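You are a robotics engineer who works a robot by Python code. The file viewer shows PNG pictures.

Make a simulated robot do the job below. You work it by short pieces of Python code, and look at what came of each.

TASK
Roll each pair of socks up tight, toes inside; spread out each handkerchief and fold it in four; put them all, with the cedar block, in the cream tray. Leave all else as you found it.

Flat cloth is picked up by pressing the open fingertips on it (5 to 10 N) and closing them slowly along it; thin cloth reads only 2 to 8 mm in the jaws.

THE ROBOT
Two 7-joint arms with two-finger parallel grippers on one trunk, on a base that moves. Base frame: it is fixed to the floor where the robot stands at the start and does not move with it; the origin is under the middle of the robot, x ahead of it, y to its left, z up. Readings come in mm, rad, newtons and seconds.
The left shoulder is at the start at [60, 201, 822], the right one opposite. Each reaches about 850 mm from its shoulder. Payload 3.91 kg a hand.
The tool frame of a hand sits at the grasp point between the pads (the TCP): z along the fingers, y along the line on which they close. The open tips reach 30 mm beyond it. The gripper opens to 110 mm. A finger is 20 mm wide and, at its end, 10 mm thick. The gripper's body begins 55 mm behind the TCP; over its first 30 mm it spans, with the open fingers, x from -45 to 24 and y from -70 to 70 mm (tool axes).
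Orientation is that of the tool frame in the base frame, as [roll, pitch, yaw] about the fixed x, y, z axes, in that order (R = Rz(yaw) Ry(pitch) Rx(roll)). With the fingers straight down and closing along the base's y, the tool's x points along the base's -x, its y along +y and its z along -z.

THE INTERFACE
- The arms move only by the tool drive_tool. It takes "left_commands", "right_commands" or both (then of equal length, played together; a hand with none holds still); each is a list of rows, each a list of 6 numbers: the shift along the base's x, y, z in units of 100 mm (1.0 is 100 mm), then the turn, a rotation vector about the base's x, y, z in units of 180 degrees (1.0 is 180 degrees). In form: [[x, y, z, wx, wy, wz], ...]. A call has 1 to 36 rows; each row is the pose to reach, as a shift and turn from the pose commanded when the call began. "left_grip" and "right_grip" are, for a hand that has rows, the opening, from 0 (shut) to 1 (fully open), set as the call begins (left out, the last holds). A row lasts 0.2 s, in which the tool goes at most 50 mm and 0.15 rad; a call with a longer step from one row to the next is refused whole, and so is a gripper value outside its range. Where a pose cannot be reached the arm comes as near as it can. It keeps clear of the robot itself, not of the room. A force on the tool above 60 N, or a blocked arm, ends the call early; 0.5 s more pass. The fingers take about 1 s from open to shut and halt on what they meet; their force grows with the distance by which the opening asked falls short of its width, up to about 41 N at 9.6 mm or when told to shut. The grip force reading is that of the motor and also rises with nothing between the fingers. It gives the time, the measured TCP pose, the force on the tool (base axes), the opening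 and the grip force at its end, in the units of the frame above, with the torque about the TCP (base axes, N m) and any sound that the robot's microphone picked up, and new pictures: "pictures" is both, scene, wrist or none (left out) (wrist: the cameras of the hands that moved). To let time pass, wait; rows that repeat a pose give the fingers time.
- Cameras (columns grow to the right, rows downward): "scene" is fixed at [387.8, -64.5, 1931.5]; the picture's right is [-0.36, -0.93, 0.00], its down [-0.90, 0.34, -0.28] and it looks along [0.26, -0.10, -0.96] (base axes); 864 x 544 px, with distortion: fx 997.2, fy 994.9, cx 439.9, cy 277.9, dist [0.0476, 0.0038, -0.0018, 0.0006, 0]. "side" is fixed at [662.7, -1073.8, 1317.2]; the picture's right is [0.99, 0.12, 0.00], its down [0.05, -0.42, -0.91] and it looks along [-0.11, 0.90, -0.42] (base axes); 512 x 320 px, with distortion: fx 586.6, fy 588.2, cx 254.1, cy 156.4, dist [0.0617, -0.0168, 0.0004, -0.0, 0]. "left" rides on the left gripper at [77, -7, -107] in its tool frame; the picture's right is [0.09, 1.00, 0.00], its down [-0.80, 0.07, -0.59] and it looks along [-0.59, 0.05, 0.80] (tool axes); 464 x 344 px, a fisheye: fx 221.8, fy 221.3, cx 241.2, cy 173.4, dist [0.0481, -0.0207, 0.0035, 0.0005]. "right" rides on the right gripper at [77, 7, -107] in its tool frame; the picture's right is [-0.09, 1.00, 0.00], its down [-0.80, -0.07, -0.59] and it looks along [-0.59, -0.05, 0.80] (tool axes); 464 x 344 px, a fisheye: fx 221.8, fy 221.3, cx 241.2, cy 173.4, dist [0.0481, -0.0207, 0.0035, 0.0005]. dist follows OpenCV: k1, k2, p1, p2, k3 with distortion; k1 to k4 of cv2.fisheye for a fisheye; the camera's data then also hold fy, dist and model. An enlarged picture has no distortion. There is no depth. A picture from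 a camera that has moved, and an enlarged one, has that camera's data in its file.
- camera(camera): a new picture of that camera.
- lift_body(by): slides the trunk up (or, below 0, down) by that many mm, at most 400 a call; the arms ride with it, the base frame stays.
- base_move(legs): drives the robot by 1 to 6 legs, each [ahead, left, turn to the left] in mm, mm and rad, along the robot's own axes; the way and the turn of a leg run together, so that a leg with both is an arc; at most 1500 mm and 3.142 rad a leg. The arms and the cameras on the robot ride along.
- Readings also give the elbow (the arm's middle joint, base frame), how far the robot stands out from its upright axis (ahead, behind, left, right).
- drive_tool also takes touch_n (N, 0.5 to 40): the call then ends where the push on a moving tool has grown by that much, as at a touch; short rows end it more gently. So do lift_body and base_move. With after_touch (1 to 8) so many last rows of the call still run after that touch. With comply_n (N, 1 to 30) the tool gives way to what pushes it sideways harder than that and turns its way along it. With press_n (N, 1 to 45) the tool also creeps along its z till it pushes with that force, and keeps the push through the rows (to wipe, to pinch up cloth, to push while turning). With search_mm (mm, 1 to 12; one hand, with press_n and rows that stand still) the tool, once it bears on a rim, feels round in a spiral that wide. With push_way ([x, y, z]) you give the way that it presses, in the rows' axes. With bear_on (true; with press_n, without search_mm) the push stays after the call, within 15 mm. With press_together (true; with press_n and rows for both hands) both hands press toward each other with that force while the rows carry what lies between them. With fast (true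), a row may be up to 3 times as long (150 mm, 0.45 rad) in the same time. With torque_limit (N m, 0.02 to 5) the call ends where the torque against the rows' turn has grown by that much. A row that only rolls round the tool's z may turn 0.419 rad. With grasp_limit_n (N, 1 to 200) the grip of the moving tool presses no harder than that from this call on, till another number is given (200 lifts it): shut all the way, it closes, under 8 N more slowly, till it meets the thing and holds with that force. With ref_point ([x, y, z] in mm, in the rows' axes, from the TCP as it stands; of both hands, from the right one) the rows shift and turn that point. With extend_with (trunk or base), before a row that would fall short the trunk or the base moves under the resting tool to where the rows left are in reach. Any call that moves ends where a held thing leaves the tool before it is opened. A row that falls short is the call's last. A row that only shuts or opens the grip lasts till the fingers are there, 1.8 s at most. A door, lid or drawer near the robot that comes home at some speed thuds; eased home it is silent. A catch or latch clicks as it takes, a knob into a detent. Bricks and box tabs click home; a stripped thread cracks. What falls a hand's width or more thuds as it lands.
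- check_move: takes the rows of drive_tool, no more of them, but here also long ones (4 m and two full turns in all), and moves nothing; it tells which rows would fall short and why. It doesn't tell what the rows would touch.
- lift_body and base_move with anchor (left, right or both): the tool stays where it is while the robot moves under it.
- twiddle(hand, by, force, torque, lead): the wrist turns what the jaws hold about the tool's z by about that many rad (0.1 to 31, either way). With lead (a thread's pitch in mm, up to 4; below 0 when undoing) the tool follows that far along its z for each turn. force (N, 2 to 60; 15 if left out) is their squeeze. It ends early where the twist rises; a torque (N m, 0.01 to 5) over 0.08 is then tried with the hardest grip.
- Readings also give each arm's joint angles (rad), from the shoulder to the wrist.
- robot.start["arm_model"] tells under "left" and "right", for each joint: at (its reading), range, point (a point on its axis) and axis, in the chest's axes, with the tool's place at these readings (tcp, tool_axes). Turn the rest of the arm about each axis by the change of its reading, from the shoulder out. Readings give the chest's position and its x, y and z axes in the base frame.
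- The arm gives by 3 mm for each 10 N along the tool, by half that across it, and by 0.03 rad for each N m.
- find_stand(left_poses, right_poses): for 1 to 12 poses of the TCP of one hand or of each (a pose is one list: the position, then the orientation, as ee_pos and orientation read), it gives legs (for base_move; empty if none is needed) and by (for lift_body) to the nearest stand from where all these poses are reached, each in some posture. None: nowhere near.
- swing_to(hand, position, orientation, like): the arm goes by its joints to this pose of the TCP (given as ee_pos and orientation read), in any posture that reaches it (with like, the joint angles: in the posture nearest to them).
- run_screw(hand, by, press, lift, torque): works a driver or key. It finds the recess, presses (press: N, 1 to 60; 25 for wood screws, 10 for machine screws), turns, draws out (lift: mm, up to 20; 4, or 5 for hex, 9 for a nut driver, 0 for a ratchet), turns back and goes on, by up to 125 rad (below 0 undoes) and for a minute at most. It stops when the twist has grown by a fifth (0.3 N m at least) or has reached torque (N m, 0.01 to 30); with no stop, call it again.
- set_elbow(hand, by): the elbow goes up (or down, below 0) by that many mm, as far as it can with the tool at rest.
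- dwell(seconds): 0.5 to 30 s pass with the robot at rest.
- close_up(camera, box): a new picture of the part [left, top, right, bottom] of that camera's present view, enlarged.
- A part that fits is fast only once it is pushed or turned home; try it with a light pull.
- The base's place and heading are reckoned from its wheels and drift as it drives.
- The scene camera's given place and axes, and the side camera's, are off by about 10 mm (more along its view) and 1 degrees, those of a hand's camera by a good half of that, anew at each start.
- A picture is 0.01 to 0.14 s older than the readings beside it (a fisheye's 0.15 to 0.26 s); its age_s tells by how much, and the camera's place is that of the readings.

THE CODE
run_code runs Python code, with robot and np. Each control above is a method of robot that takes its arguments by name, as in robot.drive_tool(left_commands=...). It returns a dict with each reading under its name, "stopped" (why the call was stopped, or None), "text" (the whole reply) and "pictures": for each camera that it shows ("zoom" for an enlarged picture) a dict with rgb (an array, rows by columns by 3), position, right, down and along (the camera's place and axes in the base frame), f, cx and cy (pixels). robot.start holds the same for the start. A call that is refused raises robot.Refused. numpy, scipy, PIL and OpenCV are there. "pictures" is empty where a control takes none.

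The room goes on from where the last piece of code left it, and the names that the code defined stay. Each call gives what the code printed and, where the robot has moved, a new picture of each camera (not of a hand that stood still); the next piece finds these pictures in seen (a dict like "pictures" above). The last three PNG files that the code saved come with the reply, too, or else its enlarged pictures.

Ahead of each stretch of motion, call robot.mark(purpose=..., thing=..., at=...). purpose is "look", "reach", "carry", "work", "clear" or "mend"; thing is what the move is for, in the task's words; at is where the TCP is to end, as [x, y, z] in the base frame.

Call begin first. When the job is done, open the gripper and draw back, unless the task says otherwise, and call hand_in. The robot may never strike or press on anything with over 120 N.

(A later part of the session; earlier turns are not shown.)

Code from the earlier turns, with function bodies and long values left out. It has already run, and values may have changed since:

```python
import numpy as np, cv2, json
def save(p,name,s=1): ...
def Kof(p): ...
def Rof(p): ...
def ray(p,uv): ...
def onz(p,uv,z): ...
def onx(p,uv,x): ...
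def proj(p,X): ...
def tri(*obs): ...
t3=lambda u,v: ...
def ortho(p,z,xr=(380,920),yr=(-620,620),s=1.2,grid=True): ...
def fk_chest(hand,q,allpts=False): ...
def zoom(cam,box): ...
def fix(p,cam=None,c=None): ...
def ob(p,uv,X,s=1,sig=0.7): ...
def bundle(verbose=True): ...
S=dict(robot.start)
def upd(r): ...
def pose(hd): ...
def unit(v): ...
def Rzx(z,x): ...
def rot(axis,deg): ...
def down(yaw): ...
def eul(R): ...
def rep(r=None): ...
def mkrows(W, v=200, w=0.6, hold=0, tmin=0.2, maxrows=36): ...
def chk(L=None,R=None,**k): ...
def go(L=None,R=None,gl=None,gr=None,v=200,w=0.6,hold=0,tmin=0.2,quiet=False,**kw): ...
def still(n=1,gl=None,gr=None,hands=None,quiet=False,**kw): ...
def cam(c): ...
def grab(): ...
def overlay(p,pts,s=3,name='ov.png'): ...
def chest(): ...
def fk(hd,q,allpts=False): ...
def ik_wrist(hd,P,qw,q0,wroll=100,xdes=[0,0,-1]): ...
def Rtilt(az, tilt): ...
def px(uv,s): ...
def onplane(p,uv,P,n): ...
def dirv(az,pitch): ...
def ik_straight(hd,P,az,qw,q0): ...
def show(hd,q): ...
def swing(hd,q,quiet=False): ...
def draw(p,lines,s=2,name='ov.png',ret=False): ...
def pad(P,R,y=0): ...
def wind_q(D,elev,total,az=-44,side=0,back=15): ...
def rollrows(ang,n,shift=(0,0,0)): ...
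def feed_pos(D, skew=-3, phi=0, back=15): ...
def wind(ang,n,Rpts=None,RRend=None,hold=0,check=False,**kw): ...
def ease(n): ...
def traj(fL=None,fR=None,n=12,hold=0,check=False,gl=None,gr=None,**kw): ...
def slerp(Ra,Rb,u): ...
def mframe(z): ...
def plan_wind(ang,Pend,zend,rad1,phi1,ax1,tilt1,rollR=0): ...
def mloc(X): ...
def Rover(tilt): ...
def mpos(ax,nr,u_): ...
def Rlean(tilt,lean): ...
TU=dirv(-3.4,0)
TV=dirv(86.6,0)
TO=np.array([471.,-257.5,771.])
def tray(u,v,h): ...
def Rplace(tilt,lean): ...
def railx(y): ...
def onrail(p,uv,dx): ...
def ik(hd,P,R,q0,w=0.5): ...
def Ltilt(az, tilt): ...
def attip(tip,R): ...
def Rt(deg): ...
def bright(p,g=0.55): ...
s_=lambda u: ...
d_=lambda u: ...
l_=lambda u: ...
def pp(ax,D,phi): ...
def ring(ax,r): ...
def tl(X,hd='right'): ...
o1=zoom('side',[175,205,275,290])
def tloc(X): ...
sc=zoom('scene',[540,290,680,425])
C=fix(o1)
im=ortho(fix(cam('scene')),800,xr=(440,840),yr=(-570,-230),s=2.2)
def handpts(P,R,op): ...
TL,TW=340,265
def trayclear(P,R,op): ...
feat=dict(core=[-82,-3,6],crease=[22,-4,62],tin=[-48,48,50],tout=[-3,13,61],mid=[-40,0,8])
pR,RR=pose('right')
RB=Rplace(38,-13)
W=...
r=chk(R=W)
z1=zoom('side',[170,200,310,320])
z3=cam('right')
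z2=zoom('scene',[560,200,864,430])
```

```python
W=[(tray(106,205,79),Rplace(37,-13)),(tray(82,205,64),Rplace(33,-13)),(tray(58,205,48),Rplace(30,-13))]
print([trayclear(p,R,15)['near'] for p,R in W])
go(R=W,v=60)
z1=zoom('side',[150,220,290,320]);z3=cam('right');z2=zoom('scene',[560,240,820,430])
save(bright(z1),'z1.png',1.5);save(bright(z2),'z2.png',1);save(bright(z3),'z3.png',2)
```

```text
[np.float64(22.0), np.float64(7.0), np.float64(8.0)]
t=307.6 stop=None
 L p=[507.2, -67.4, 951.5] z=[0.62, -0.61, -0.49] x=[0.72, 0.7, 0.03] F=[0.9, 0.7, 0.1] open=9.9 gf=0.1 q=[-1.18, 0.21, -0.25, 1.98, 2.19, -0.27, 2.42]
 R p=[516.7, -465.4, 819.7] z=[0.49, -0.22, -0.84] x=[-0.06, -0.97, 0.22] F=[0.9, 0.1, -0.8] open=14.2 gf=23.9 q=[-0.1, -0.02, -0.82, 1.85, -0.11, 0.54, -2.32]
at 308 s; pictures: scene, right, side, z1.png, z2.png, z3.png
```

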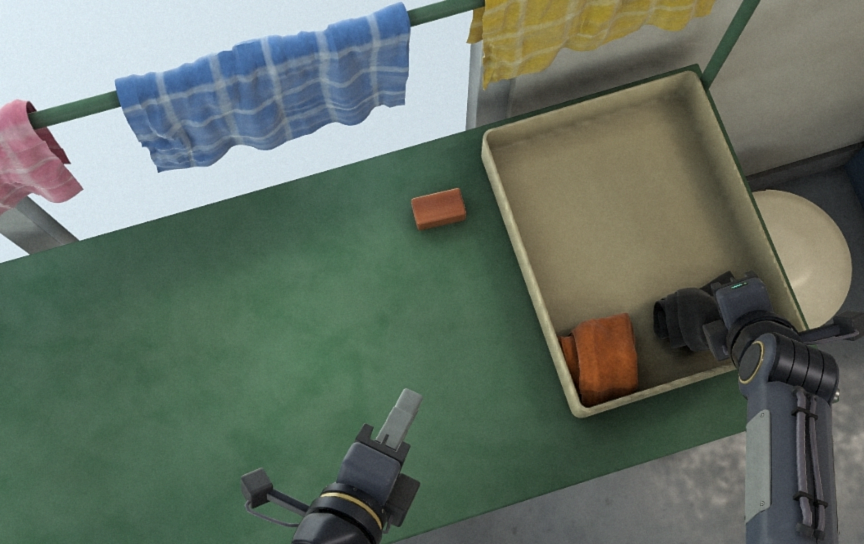

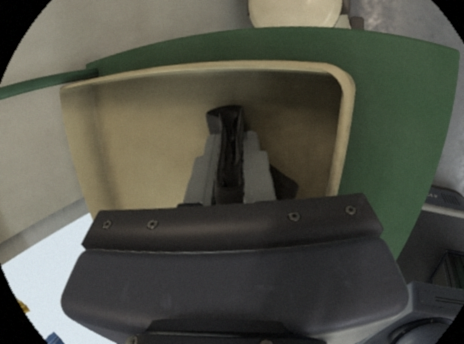

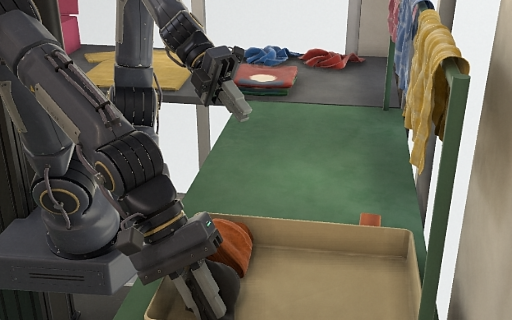

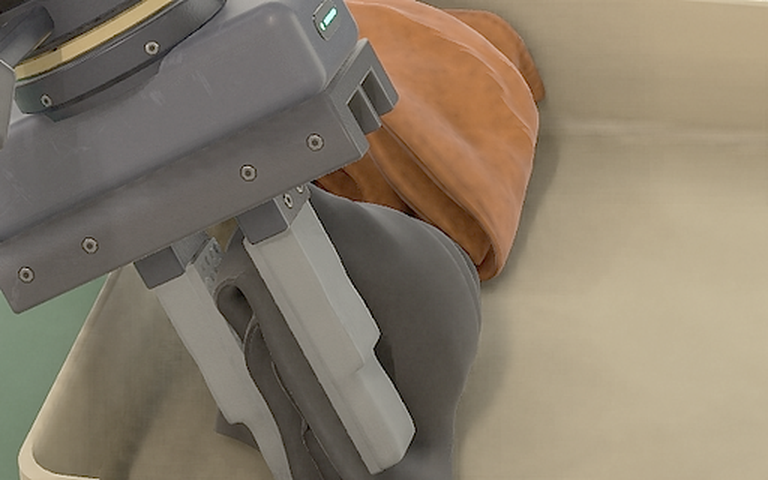

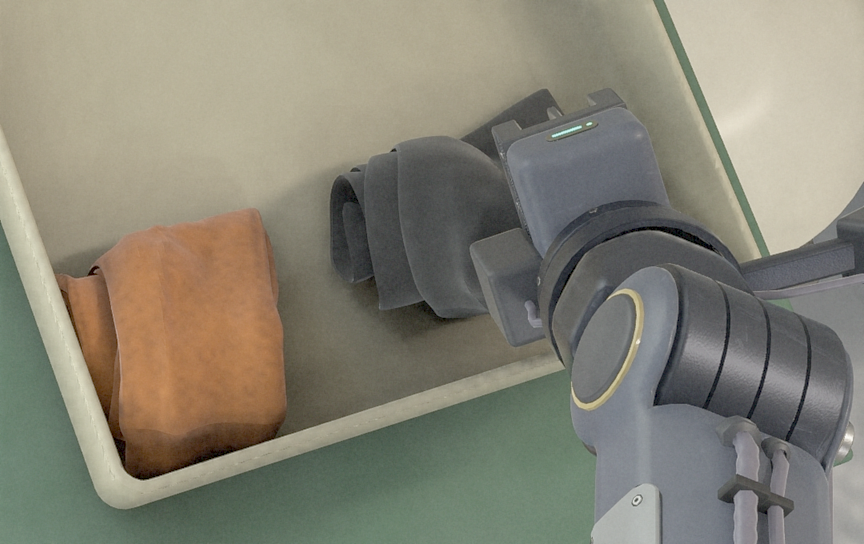

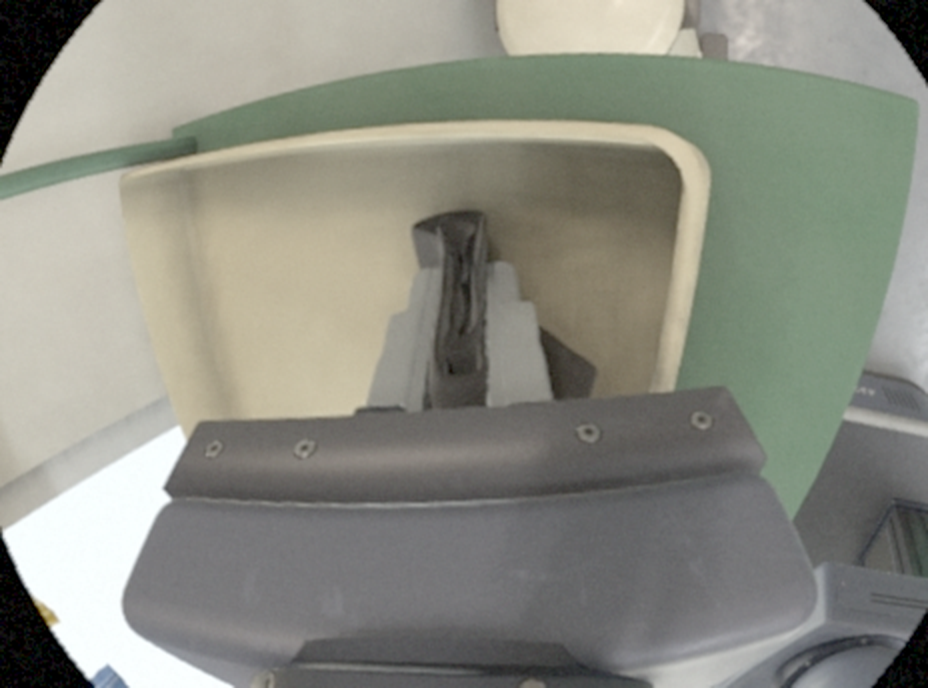

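```python
pR,RR=pose('right')
print([(o,trayclear(pR,RR,o)['near'],trayclear(pR,RR,o)['floor']) for o in(42,50,56,62)])
robot.mark(purpose='clear',thing='rolled black socks',at=[float(x) for x in pR])
still(1,gr=48)
z1=zoom('side',[150,220,290,320]);z3=cam('right');z2=zoom('scene',[560,240,820,430])
save(bright(z1),'z1.png',1.5);save(bright(z2),'z2.png',1);save(bright(z3),'z3.png',2)
```

```text
[(42, np.float64(7.0), np.float64(6.0)), (50, np.float64(3.0), np.float64(4.0)), (56, np.float64(0.0), np.float64(3.0)), (62, np.float64(0.0), np.float64(1.0))]
t=314.0 stop=None
 L p=[507.2, -67.4, 951.5] z=[0.62, -0.61, -0.49] x=[0.72, 0.7, 0.03] F=[0.9, 0.6, 0.1] open=9.9 gf=0.0 q=[-1.18, 0.21, -0.25, 1.98, 2.19, -0.27, 2.42]
 R p=[516.7, -465.8, 819.9] z=[0.49, -0.22, -0.85] x=[-0.06, -0.97, 0.22] F=[0.5, -0.3, -1.0] open=48.2 gf=0.1 q=[-0.1, -0.02, -0.82, 1.85, -0.11, 0.54, -2.33]
at 315 s; pictures: scene, right, side, z1.png, z2.png, z3.png
```

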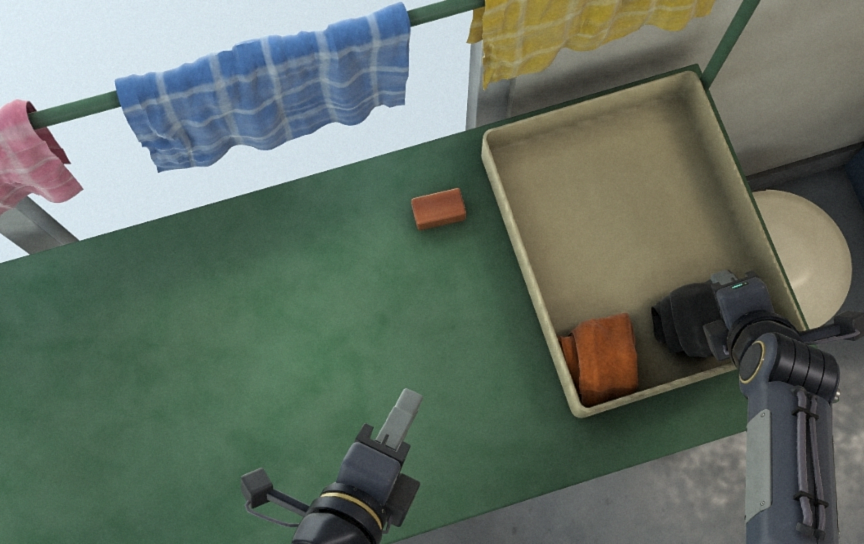

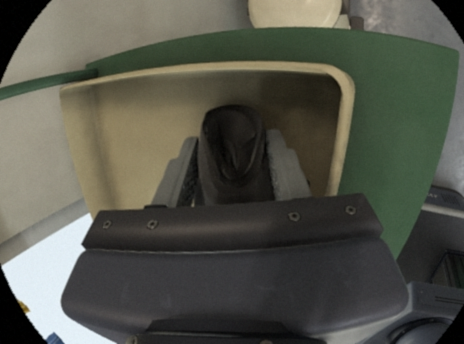

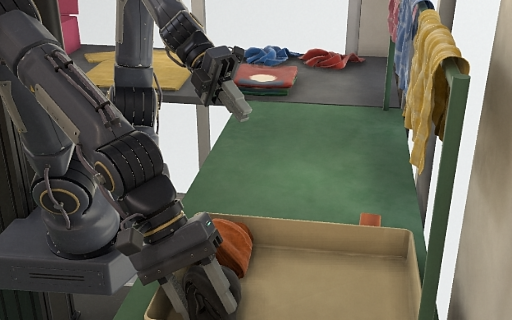

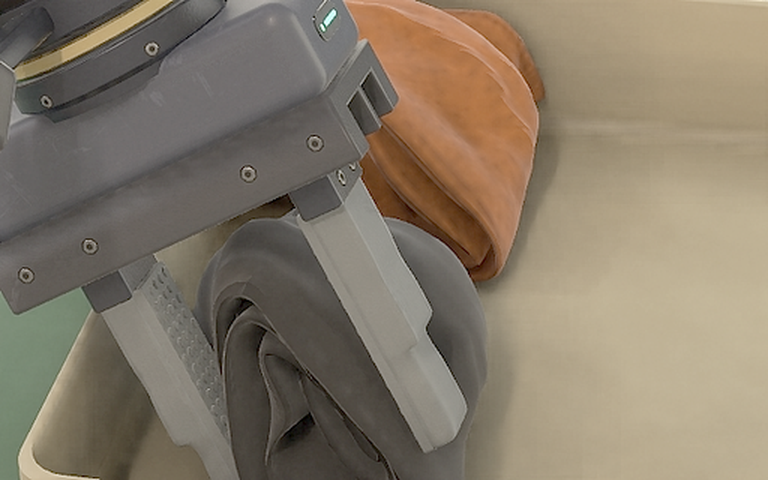

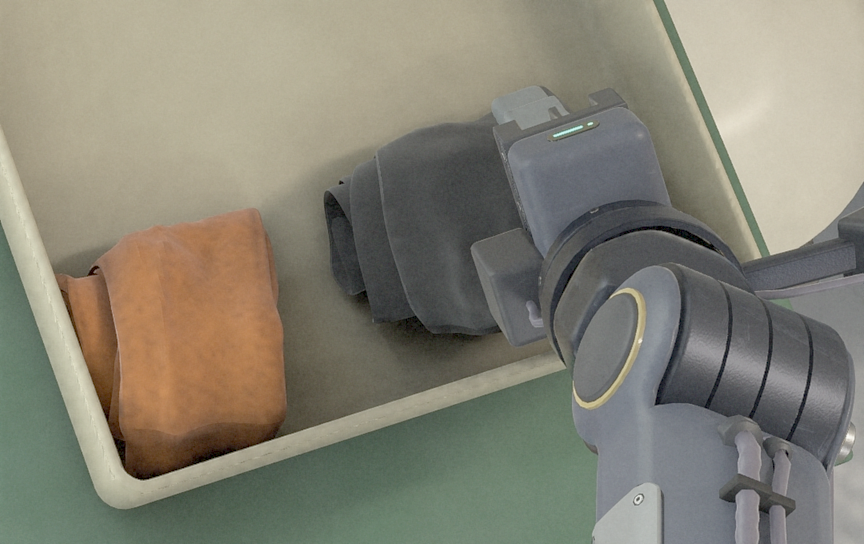

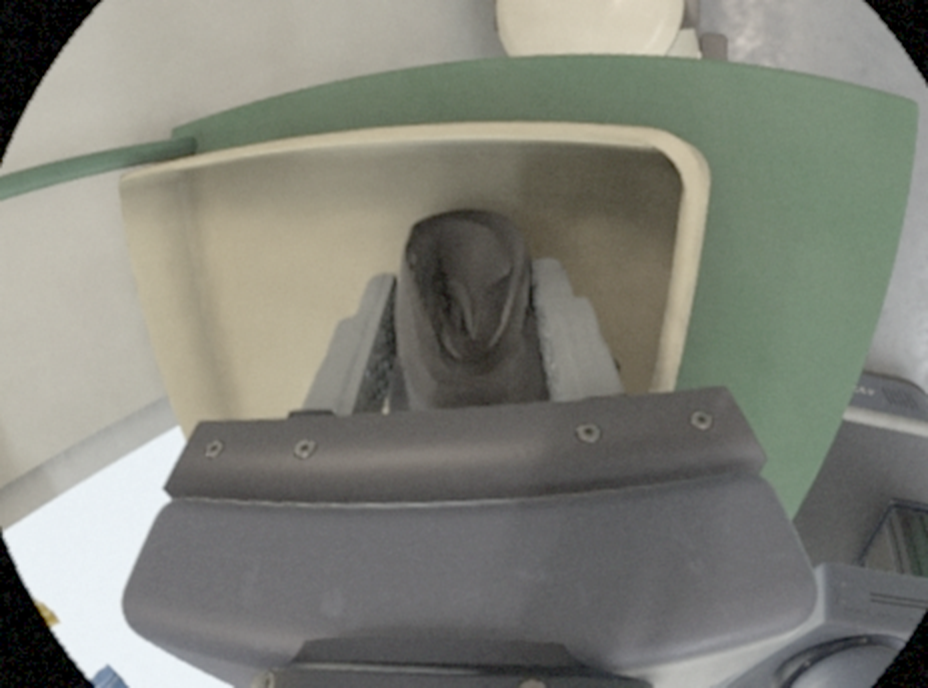

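```python
pR,RR=pose('right')
p1=pR-12*RR[:,1]-2*RR[:,2];p2=p1-75*RR[:,2]
p3=tray(52,110,150);R3=Rplace(8,0)
print(trayclear(p1,RR,74),trayclear(p2,RR,74))
r=chk(R=[(p1,RR),(p2,RR),(p3,R3)])
go(R=[(p1,RR)],gr=74,v=30,hold=1,quiet=True)
go(R=[(p2,RR),(p3,R3)],v=110)
z1=zoom('side',[150,220,290,320]);z3=cam('right');z2=zoom('scene',[560,240,820,430])
save(bright(z1),'z1.png',1.5);save(bright(z2),'z2.png',1);save(bright(z3),'z3.png',2)
```

```text
{'near': np.float64(3.0), 'far': np.float64(216.0), 'left': np.float64(136.0), 'right': np.float64(40.0), 'floor': np.float64(6.0)} {'near': np.float64(15.0), 'far': np.float64(261.0), 'left': np.float64(151.0), 'right': np.float64(57.0), 'floor': np.float64(69.0)}
9 rows: every row is in reach
t=319.6 stop=None
 L p=[507.2, -67.3, 951.5] z=[0.62, -0.61, -0.49] x=[0.72, 0.7, 0.03] F=[0.7, 0.4, 0.2] open=9.9 gf=0.1 q=[-1.18, 0.21, -0.25, 1.98, 2.19, -0.27, 2.42]
 R p=[516.5, -370.8, 921.0] z=[0.14, -0.01, -0.99] x=[-0.06, -1.0, 0.0] F=[0.2, -0.2, -0.4] open=74.2 gf=0.1 q=[-0.21, -0.0, -0.55, 1.5, -0.29, 1.39, -1.86]
at 320 s; pictures: scene, right, side, z1.png, z2.png, z3.png
```

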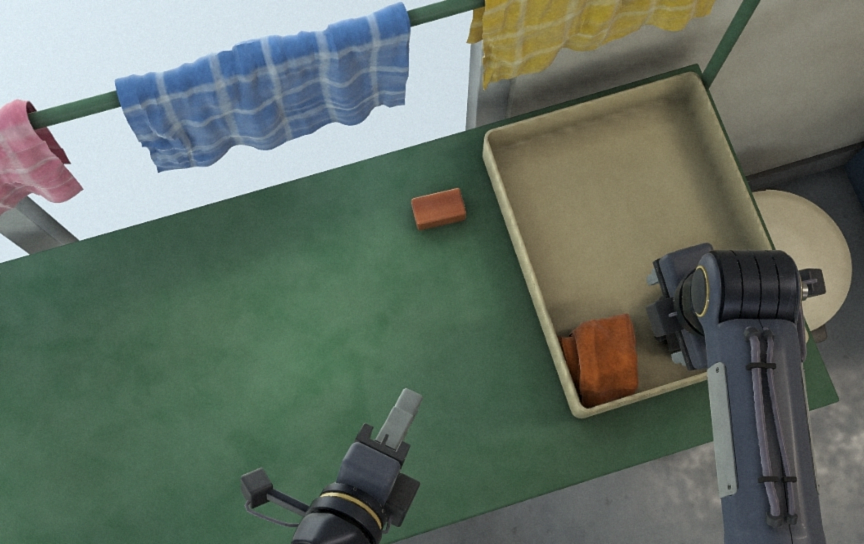

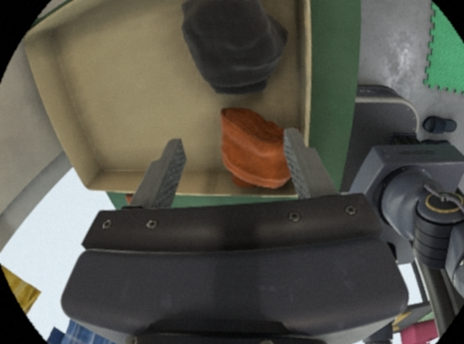

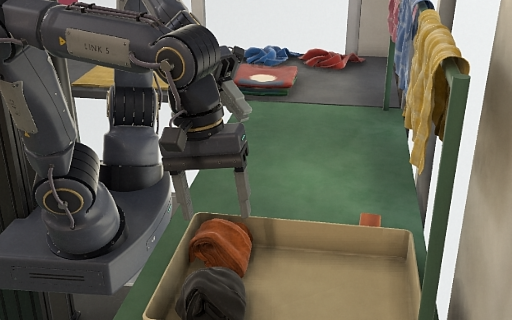

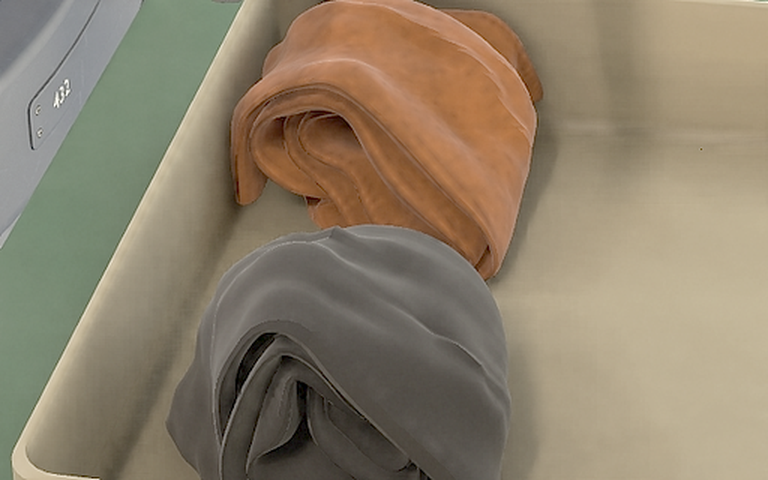

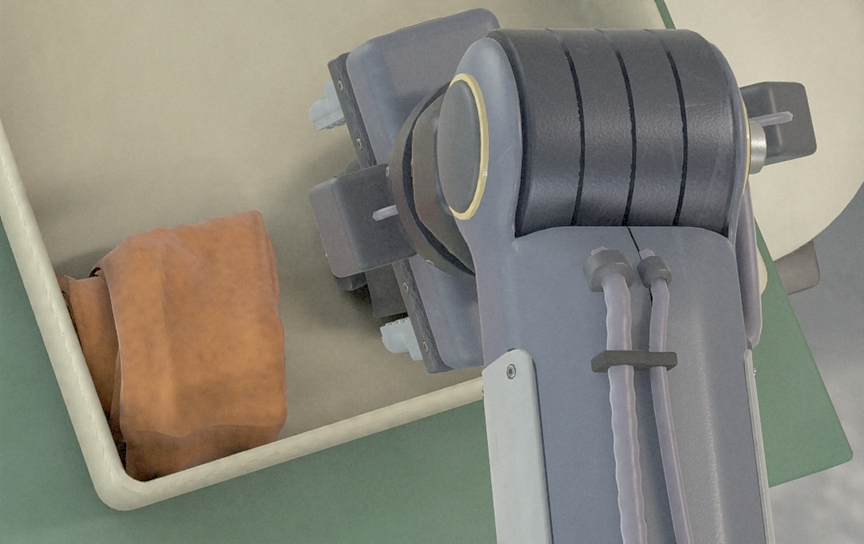

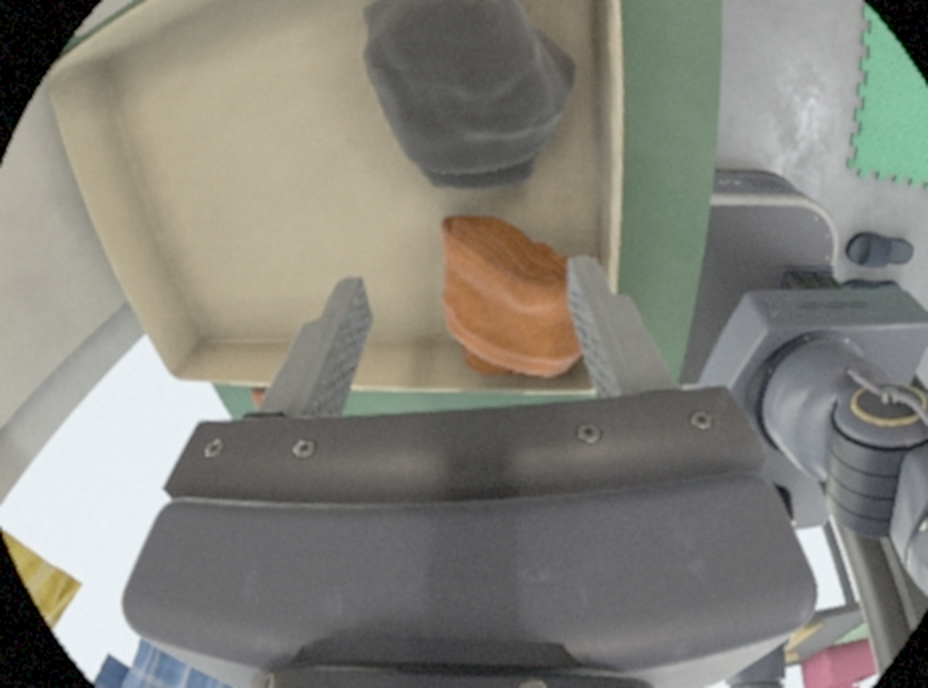

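```python
z3=zoom('right',[150,0,330,200]);z1=zoom('side',[160,210,280,320])
save(bright(z3),'z3.png',2);save(bright(z1),'z1.png',2)
im=ortho(fix(cam('right')),800,xr=(440,640),yr=(-540,-240),s=3.5);save((255*(im/255.)**.55),'o.png')
```

```text
at 320 s; pictures: z3.png, z1.png, o.png
```

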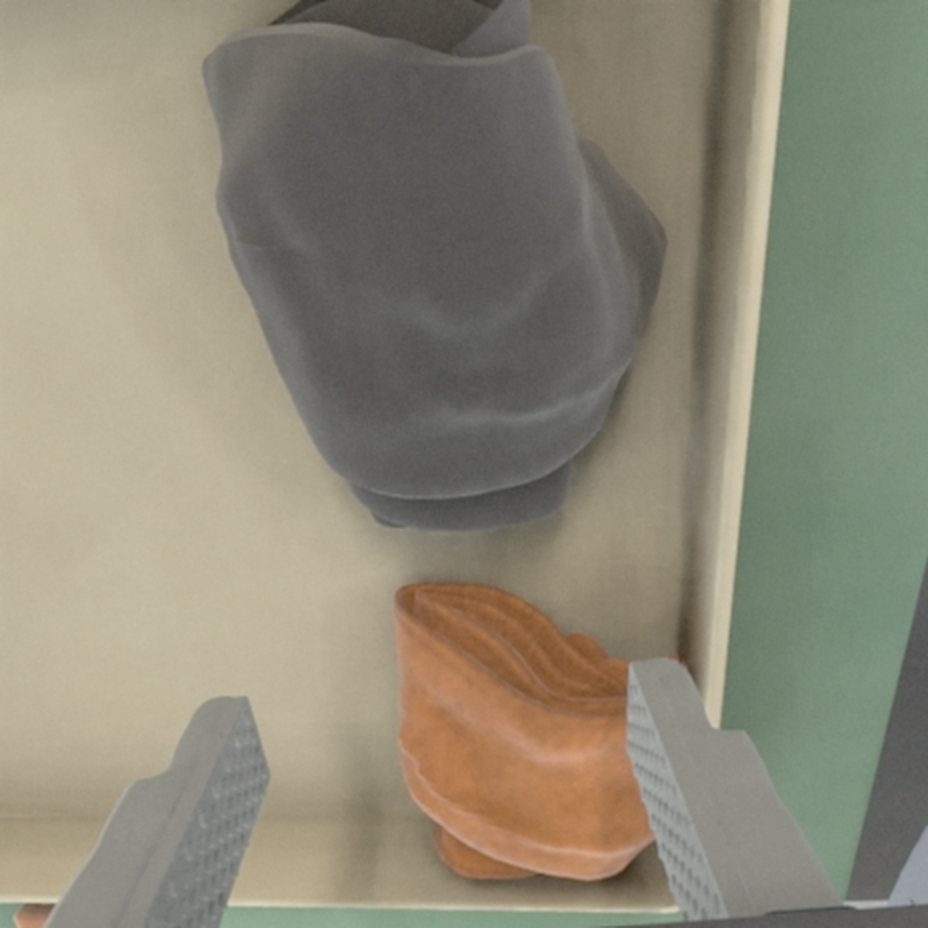

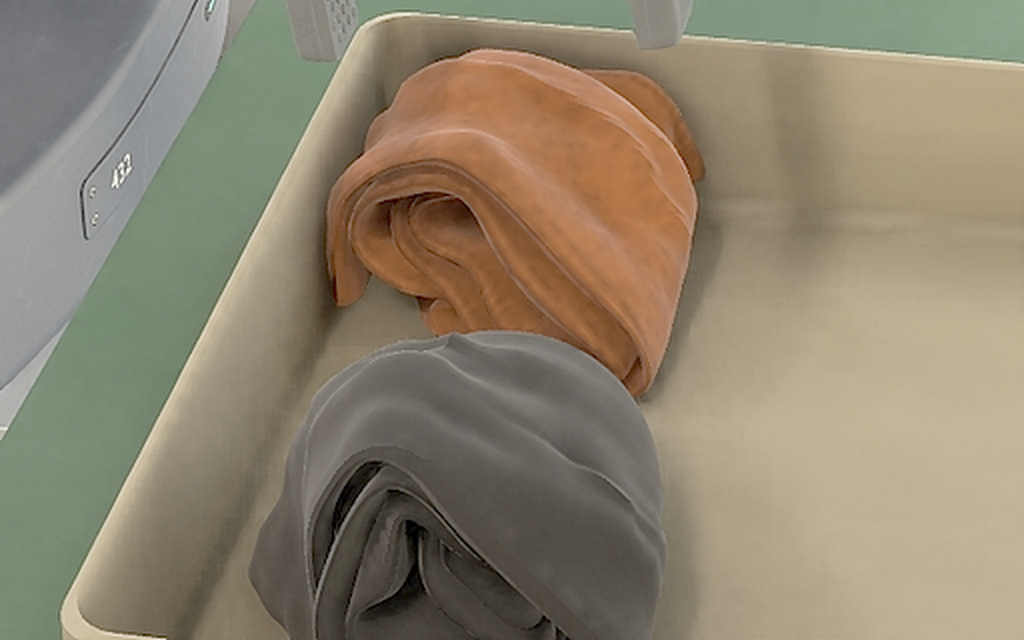

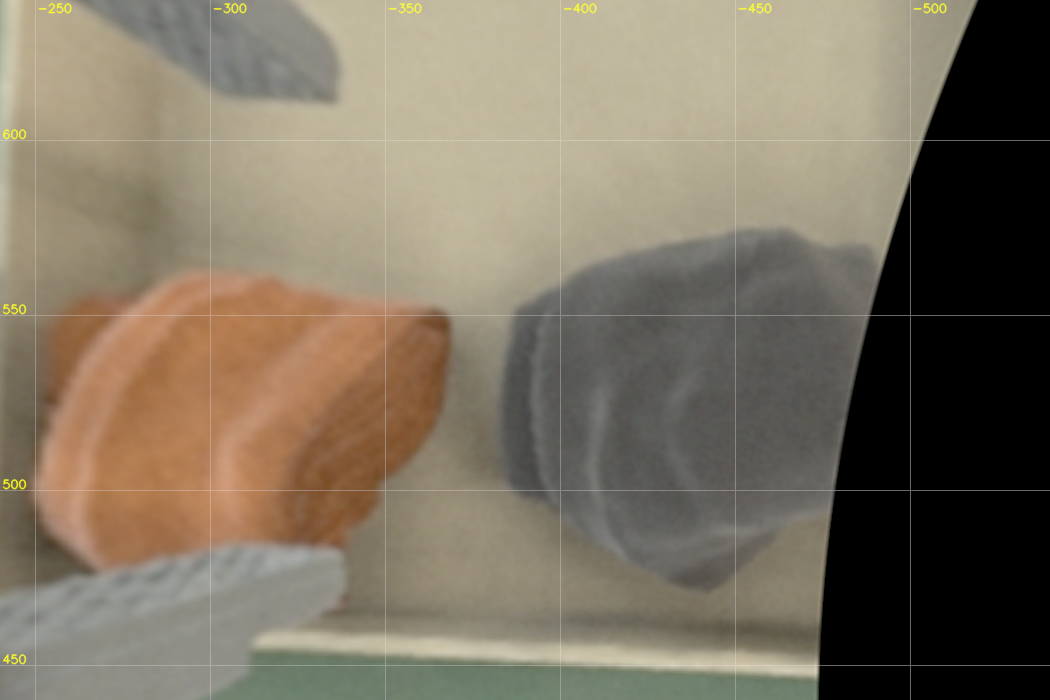

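```python
rim=lambda o,h=54:[tray(-o,-o,h),tray(TL+o,-o,h),tray(TL+o,TW+o,h),tray(-o,TW+o,h),tray(-o,-o,h)]
zs=zoom('scene',[545,300,675,425]);zd=zoom('side',[170,205,280,295]);zr=zoom('right',[200,80,330,210])
draw(zs,[rim(0),rim(0,0)],1.2,'z1.png');draw(zd,[rim(0),rim(0,0)],2,'z2.png');draw(zr,[rim(0),rim(0,0)],2,'z3.png')
```

```text
at 320 s; pictures: z1.png, z2.png, z3.png
```

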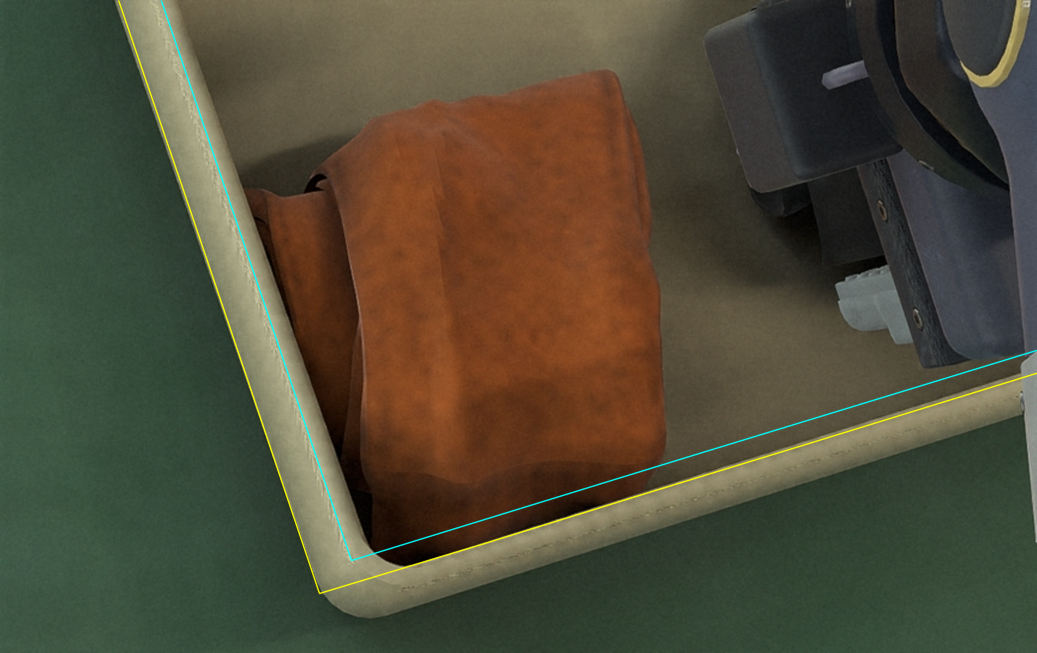

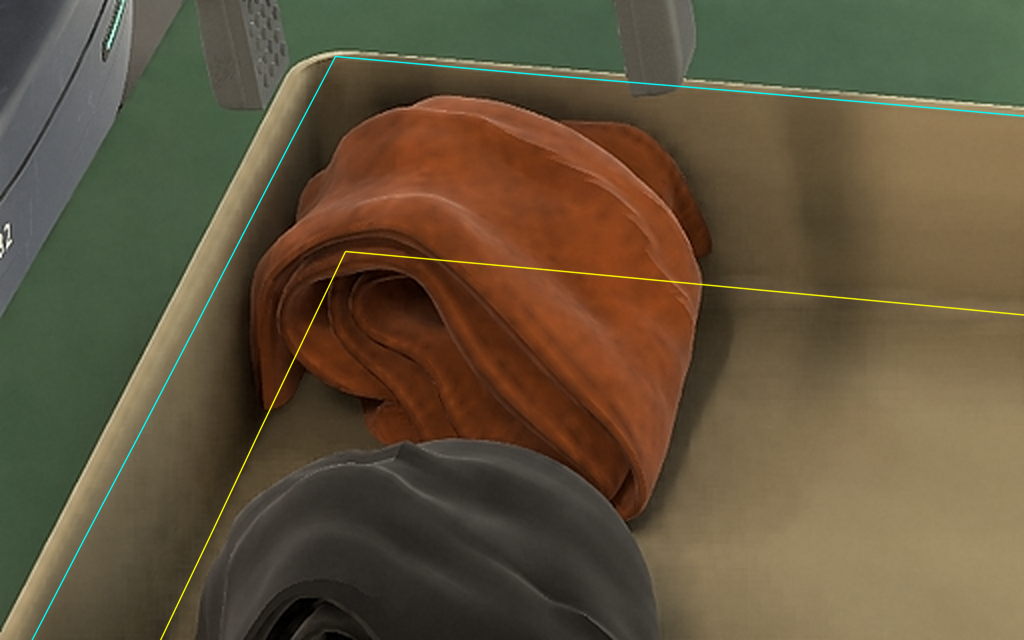

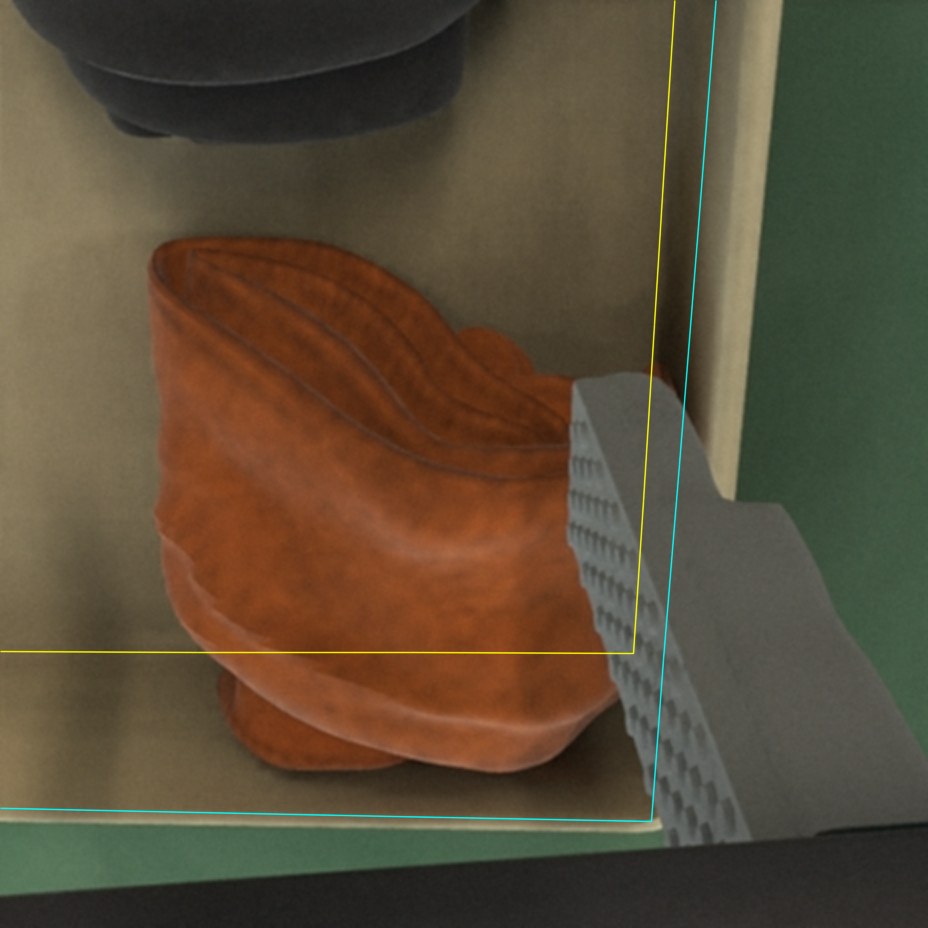

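```python
TO=TO-6*TU+1.5*TV
Rg=Rplace(-10,0);Pg=tray(66.5,54,45.5)
print(trayclear(Pg,Rg,96),trayclear(Pg-40*Rg[:,2],Rg,96))
W=[(Pg-72*Rg[:,2],Rg),(Pg,Rg)]
r=chk(R=W)
if 'every' in r['text']:
    robot.mark(purpose='mend',thing='orange socks (roll has slackened; take it up to tighten)',at=[float(x) for x in Pg])
    go(R=W[:1],gr=96,v=120,quiet=True)
    go(R=W[1:],v=60,touch_n=5)
zs=zoom('scene',[545,280,700,425]);zd=zoom('side',[170,205,280,295]);zr=cam('right')
save(bright(zs),'z1.png',1);save(bright(zd),'z2.png',2);save(bright(zr),'z3.png',2)
```

```text
{'near': np.float64(3.0), 'far': np.float64(197.0), 'left': np.float64(33.0), 'right': np.float64(137.0), 'floor': np.float64(6.0)} {'near': np.float64(15.0), 'far': np.float64(200.0), 'left': np.float64(43.0), 'right': np.float64(162.0), 'floor': np.float64(45.0)}
6 rows: every row is in reach
t=324.2 stop=None
 L p=[507.3, -67.2, 951.5] z=[0.62, -0.61, -0.49] x=[0.72, 0.7, 0.03] F=[0.9, 0.7, 0.1] open=9.9 gf=0.1 q=[-1.18, 0.21, -0.25, 1.98, 2.19, -0.27, 2.42]
 R p=[528.7, -313.7, 816.7] z=[-0.18, 0.01, -0.98] x=[-0.06, -1.0, -0.0] F=[0.5, 0.4, 0.6] open=96.4 gf=0.0 q=[-0.18, 0.26, -0.52, 1.61, -0.25, 1.37, -1.75]
at 324 s; pictures: scene, right, side, z1.png, z2.png, z3.png
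```

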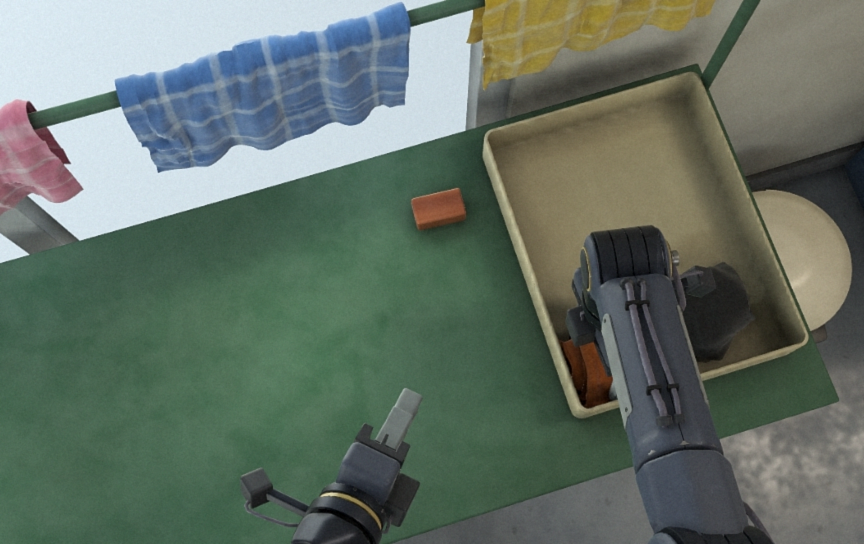

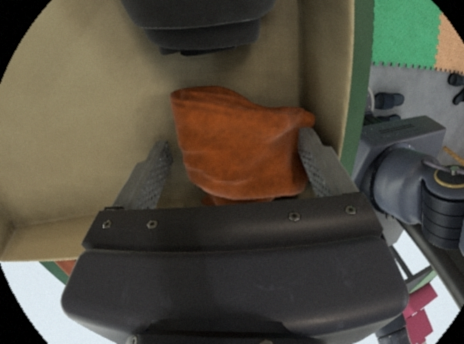

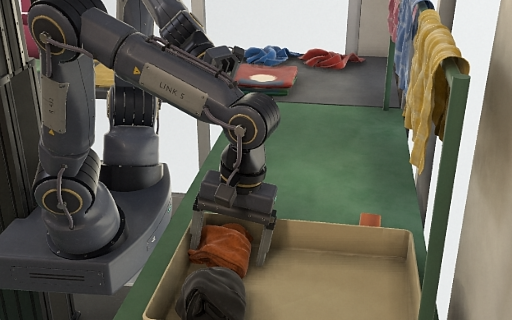

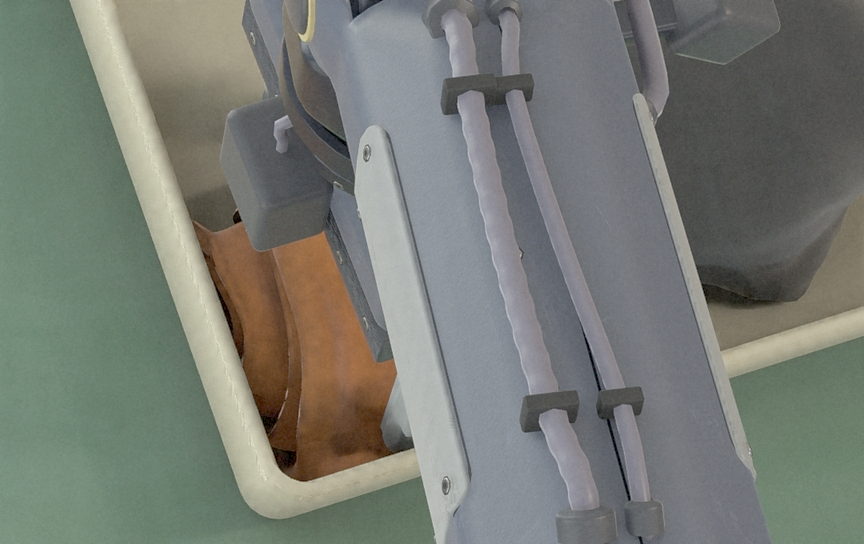

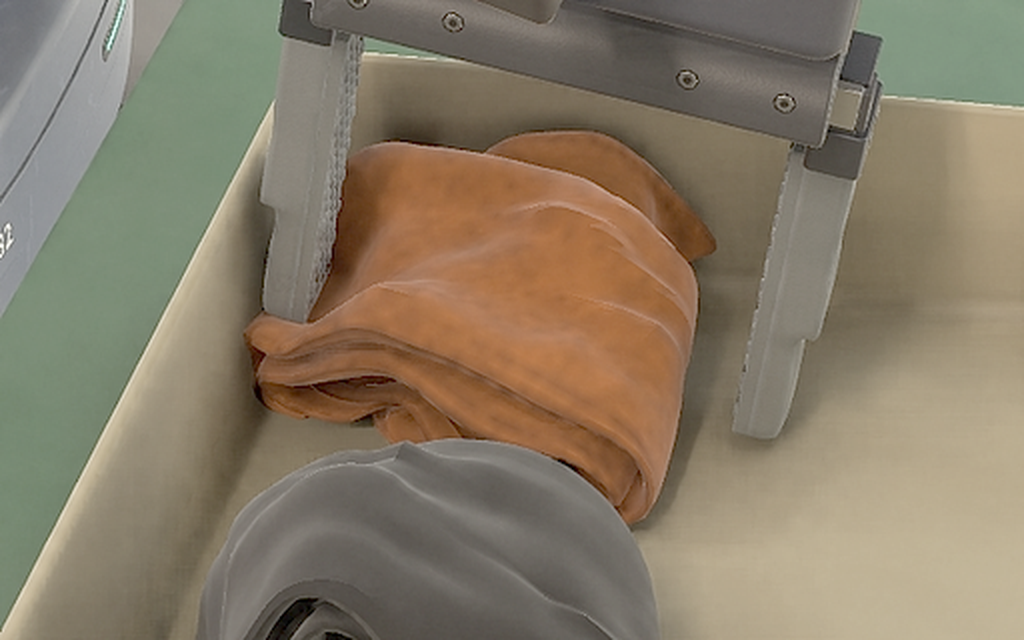

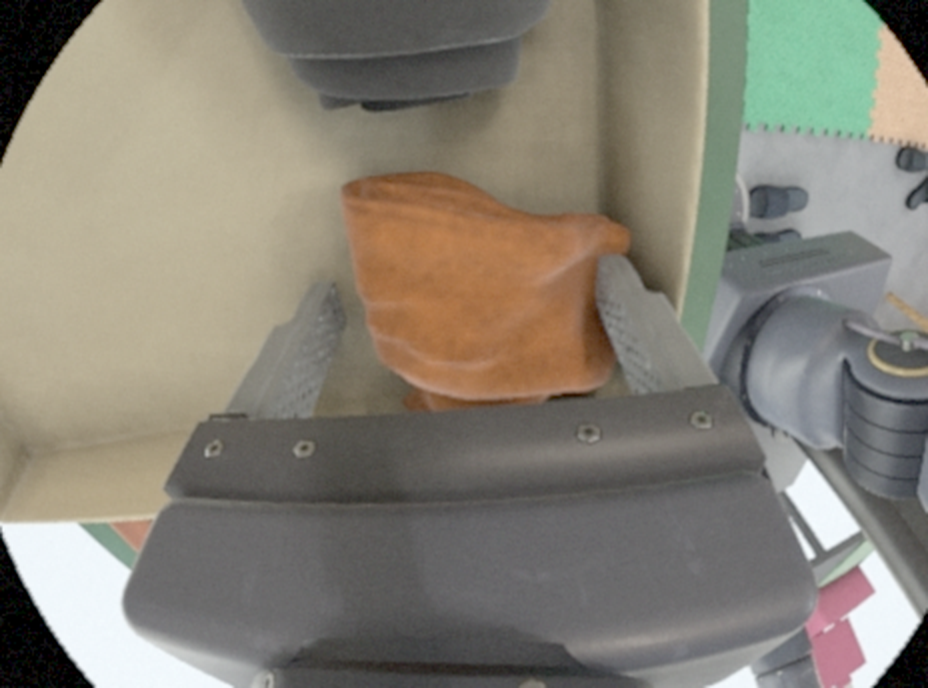

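```python
pR,RR=pose('right')
Ru=Rplace(0,0)
go(R=[(pR+32*TU+2*(-TV),RR)],v=60,quiet=True)
go(R=[(pR+32*TU+np.array([0,0,25.]),RR),(tray(86,56,92),Ru)],v=90,gr=109)
zs=zoom('scene',[545,280,700,425]);zd=zoom('side',[170,205,280,295]);zr=cam('right')
save(bright(zs),'z1.png',1);save(bright(zd),'z2.png',2);save(bright(zr),'z3.png',2)
```

```text
t=326.6 stop=None
 L p=[507.0, -67.3, 951.6] z=[0.62, -0.61, -0.49] x=[0.72, 0.7, 0.03] F=[1.0, 0.4, 0.2] open=9.9 gf=0.1 q=[-1.18, 0.21, -0.25, 1.98, 2.19, -0.27, 2.42]
 R p=[547.4, -317.3, 862.7] z=[0.0, 0.0, -1.0] x=[-0.06, -1.0, -0.0] F=[0.2, 0.2, -0.2] open=109.2 gf=0.0 q=[-0.21, 0.17, -0.49, 1.56, -0.26, 1.34, -1.74]
at 327 s; pictures: scene, right, side, z1.png, z2.png, z3.png
```

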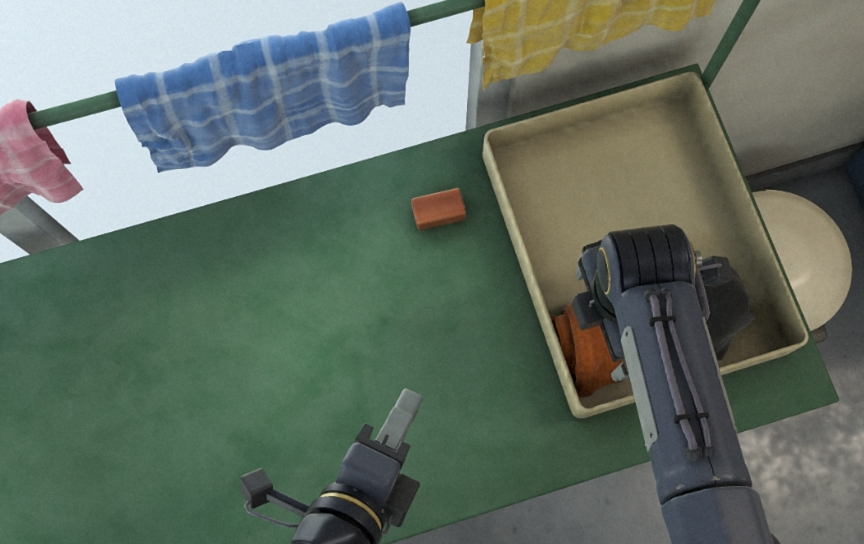

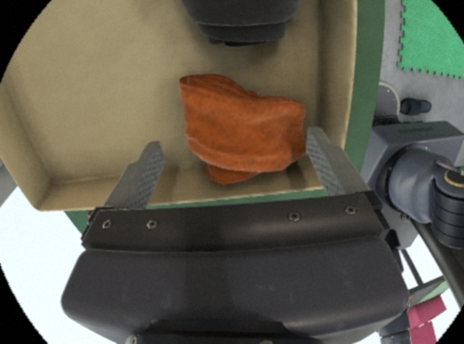

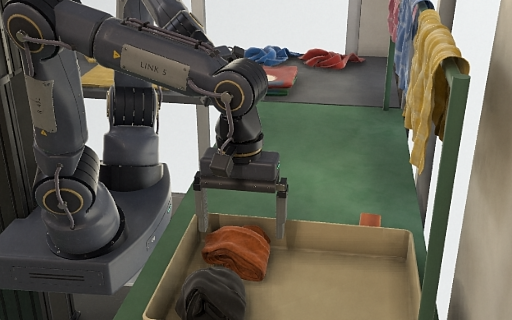

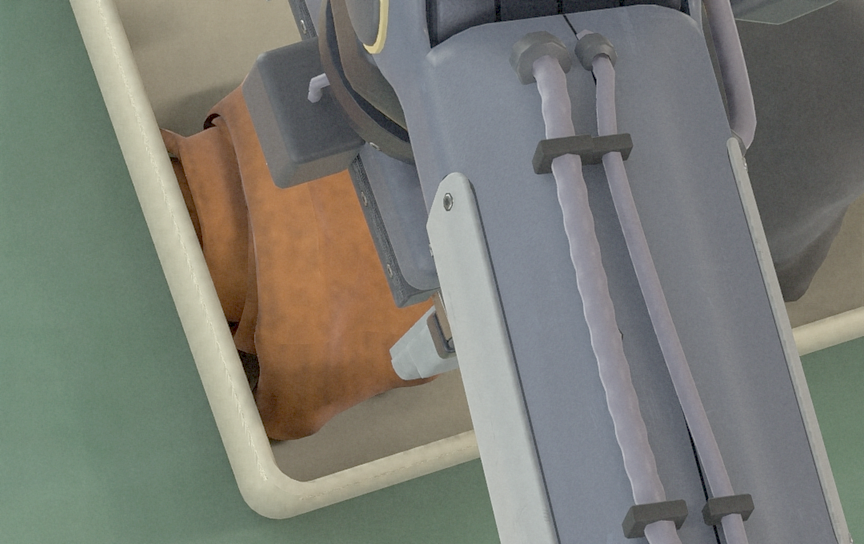

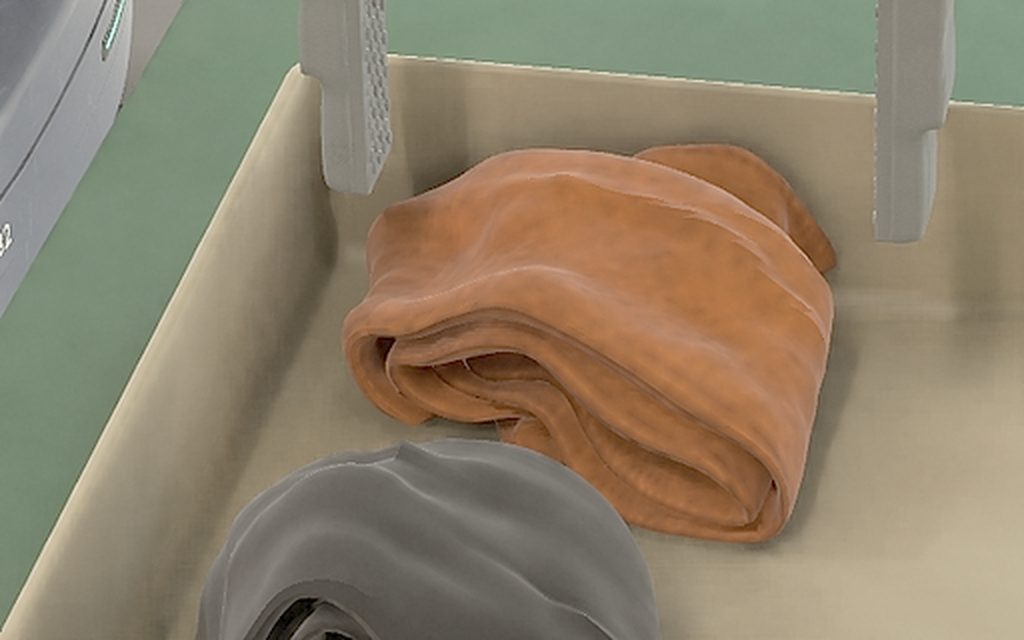

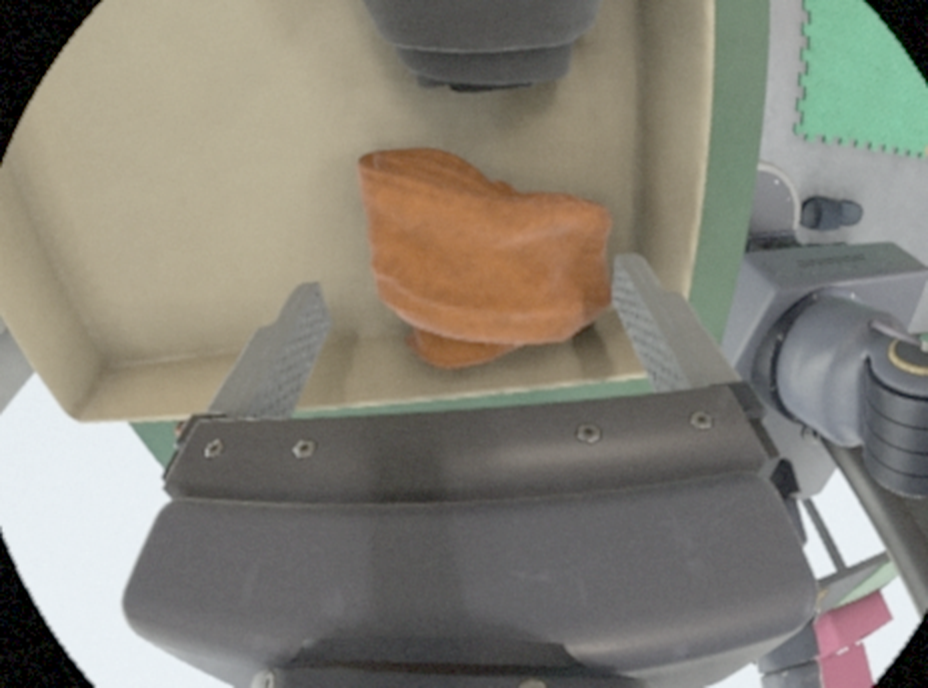

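```python
B=fix(zr);C=fix(zd)
for nm,a,b in[('near heel corner',(345,325),(609,213)),('far crease',(790,510),(361,162)),('far instep',(832,310),(376,278)),('near instep',(378,218),(611,305)),('core far',(834,262),(410,345))]:
    X,e=tri((C,px(a,2)),(B,px(b,2)));print(nm,tloc(X),e)
```

```text
near heel corner [25. 69. 26.] [0.3, 0.3]
far crease [130.  97.   9.] [0.0, 0.0]
far instep [131.  46.  26.] [0.8, 0.8]
near instep [20. 20. 22.] [0.0, 0.0]
core far [125.  -6.   6.] [1.4, 1.4]
at 327 s; pictures: none, as the robot has not moved
```

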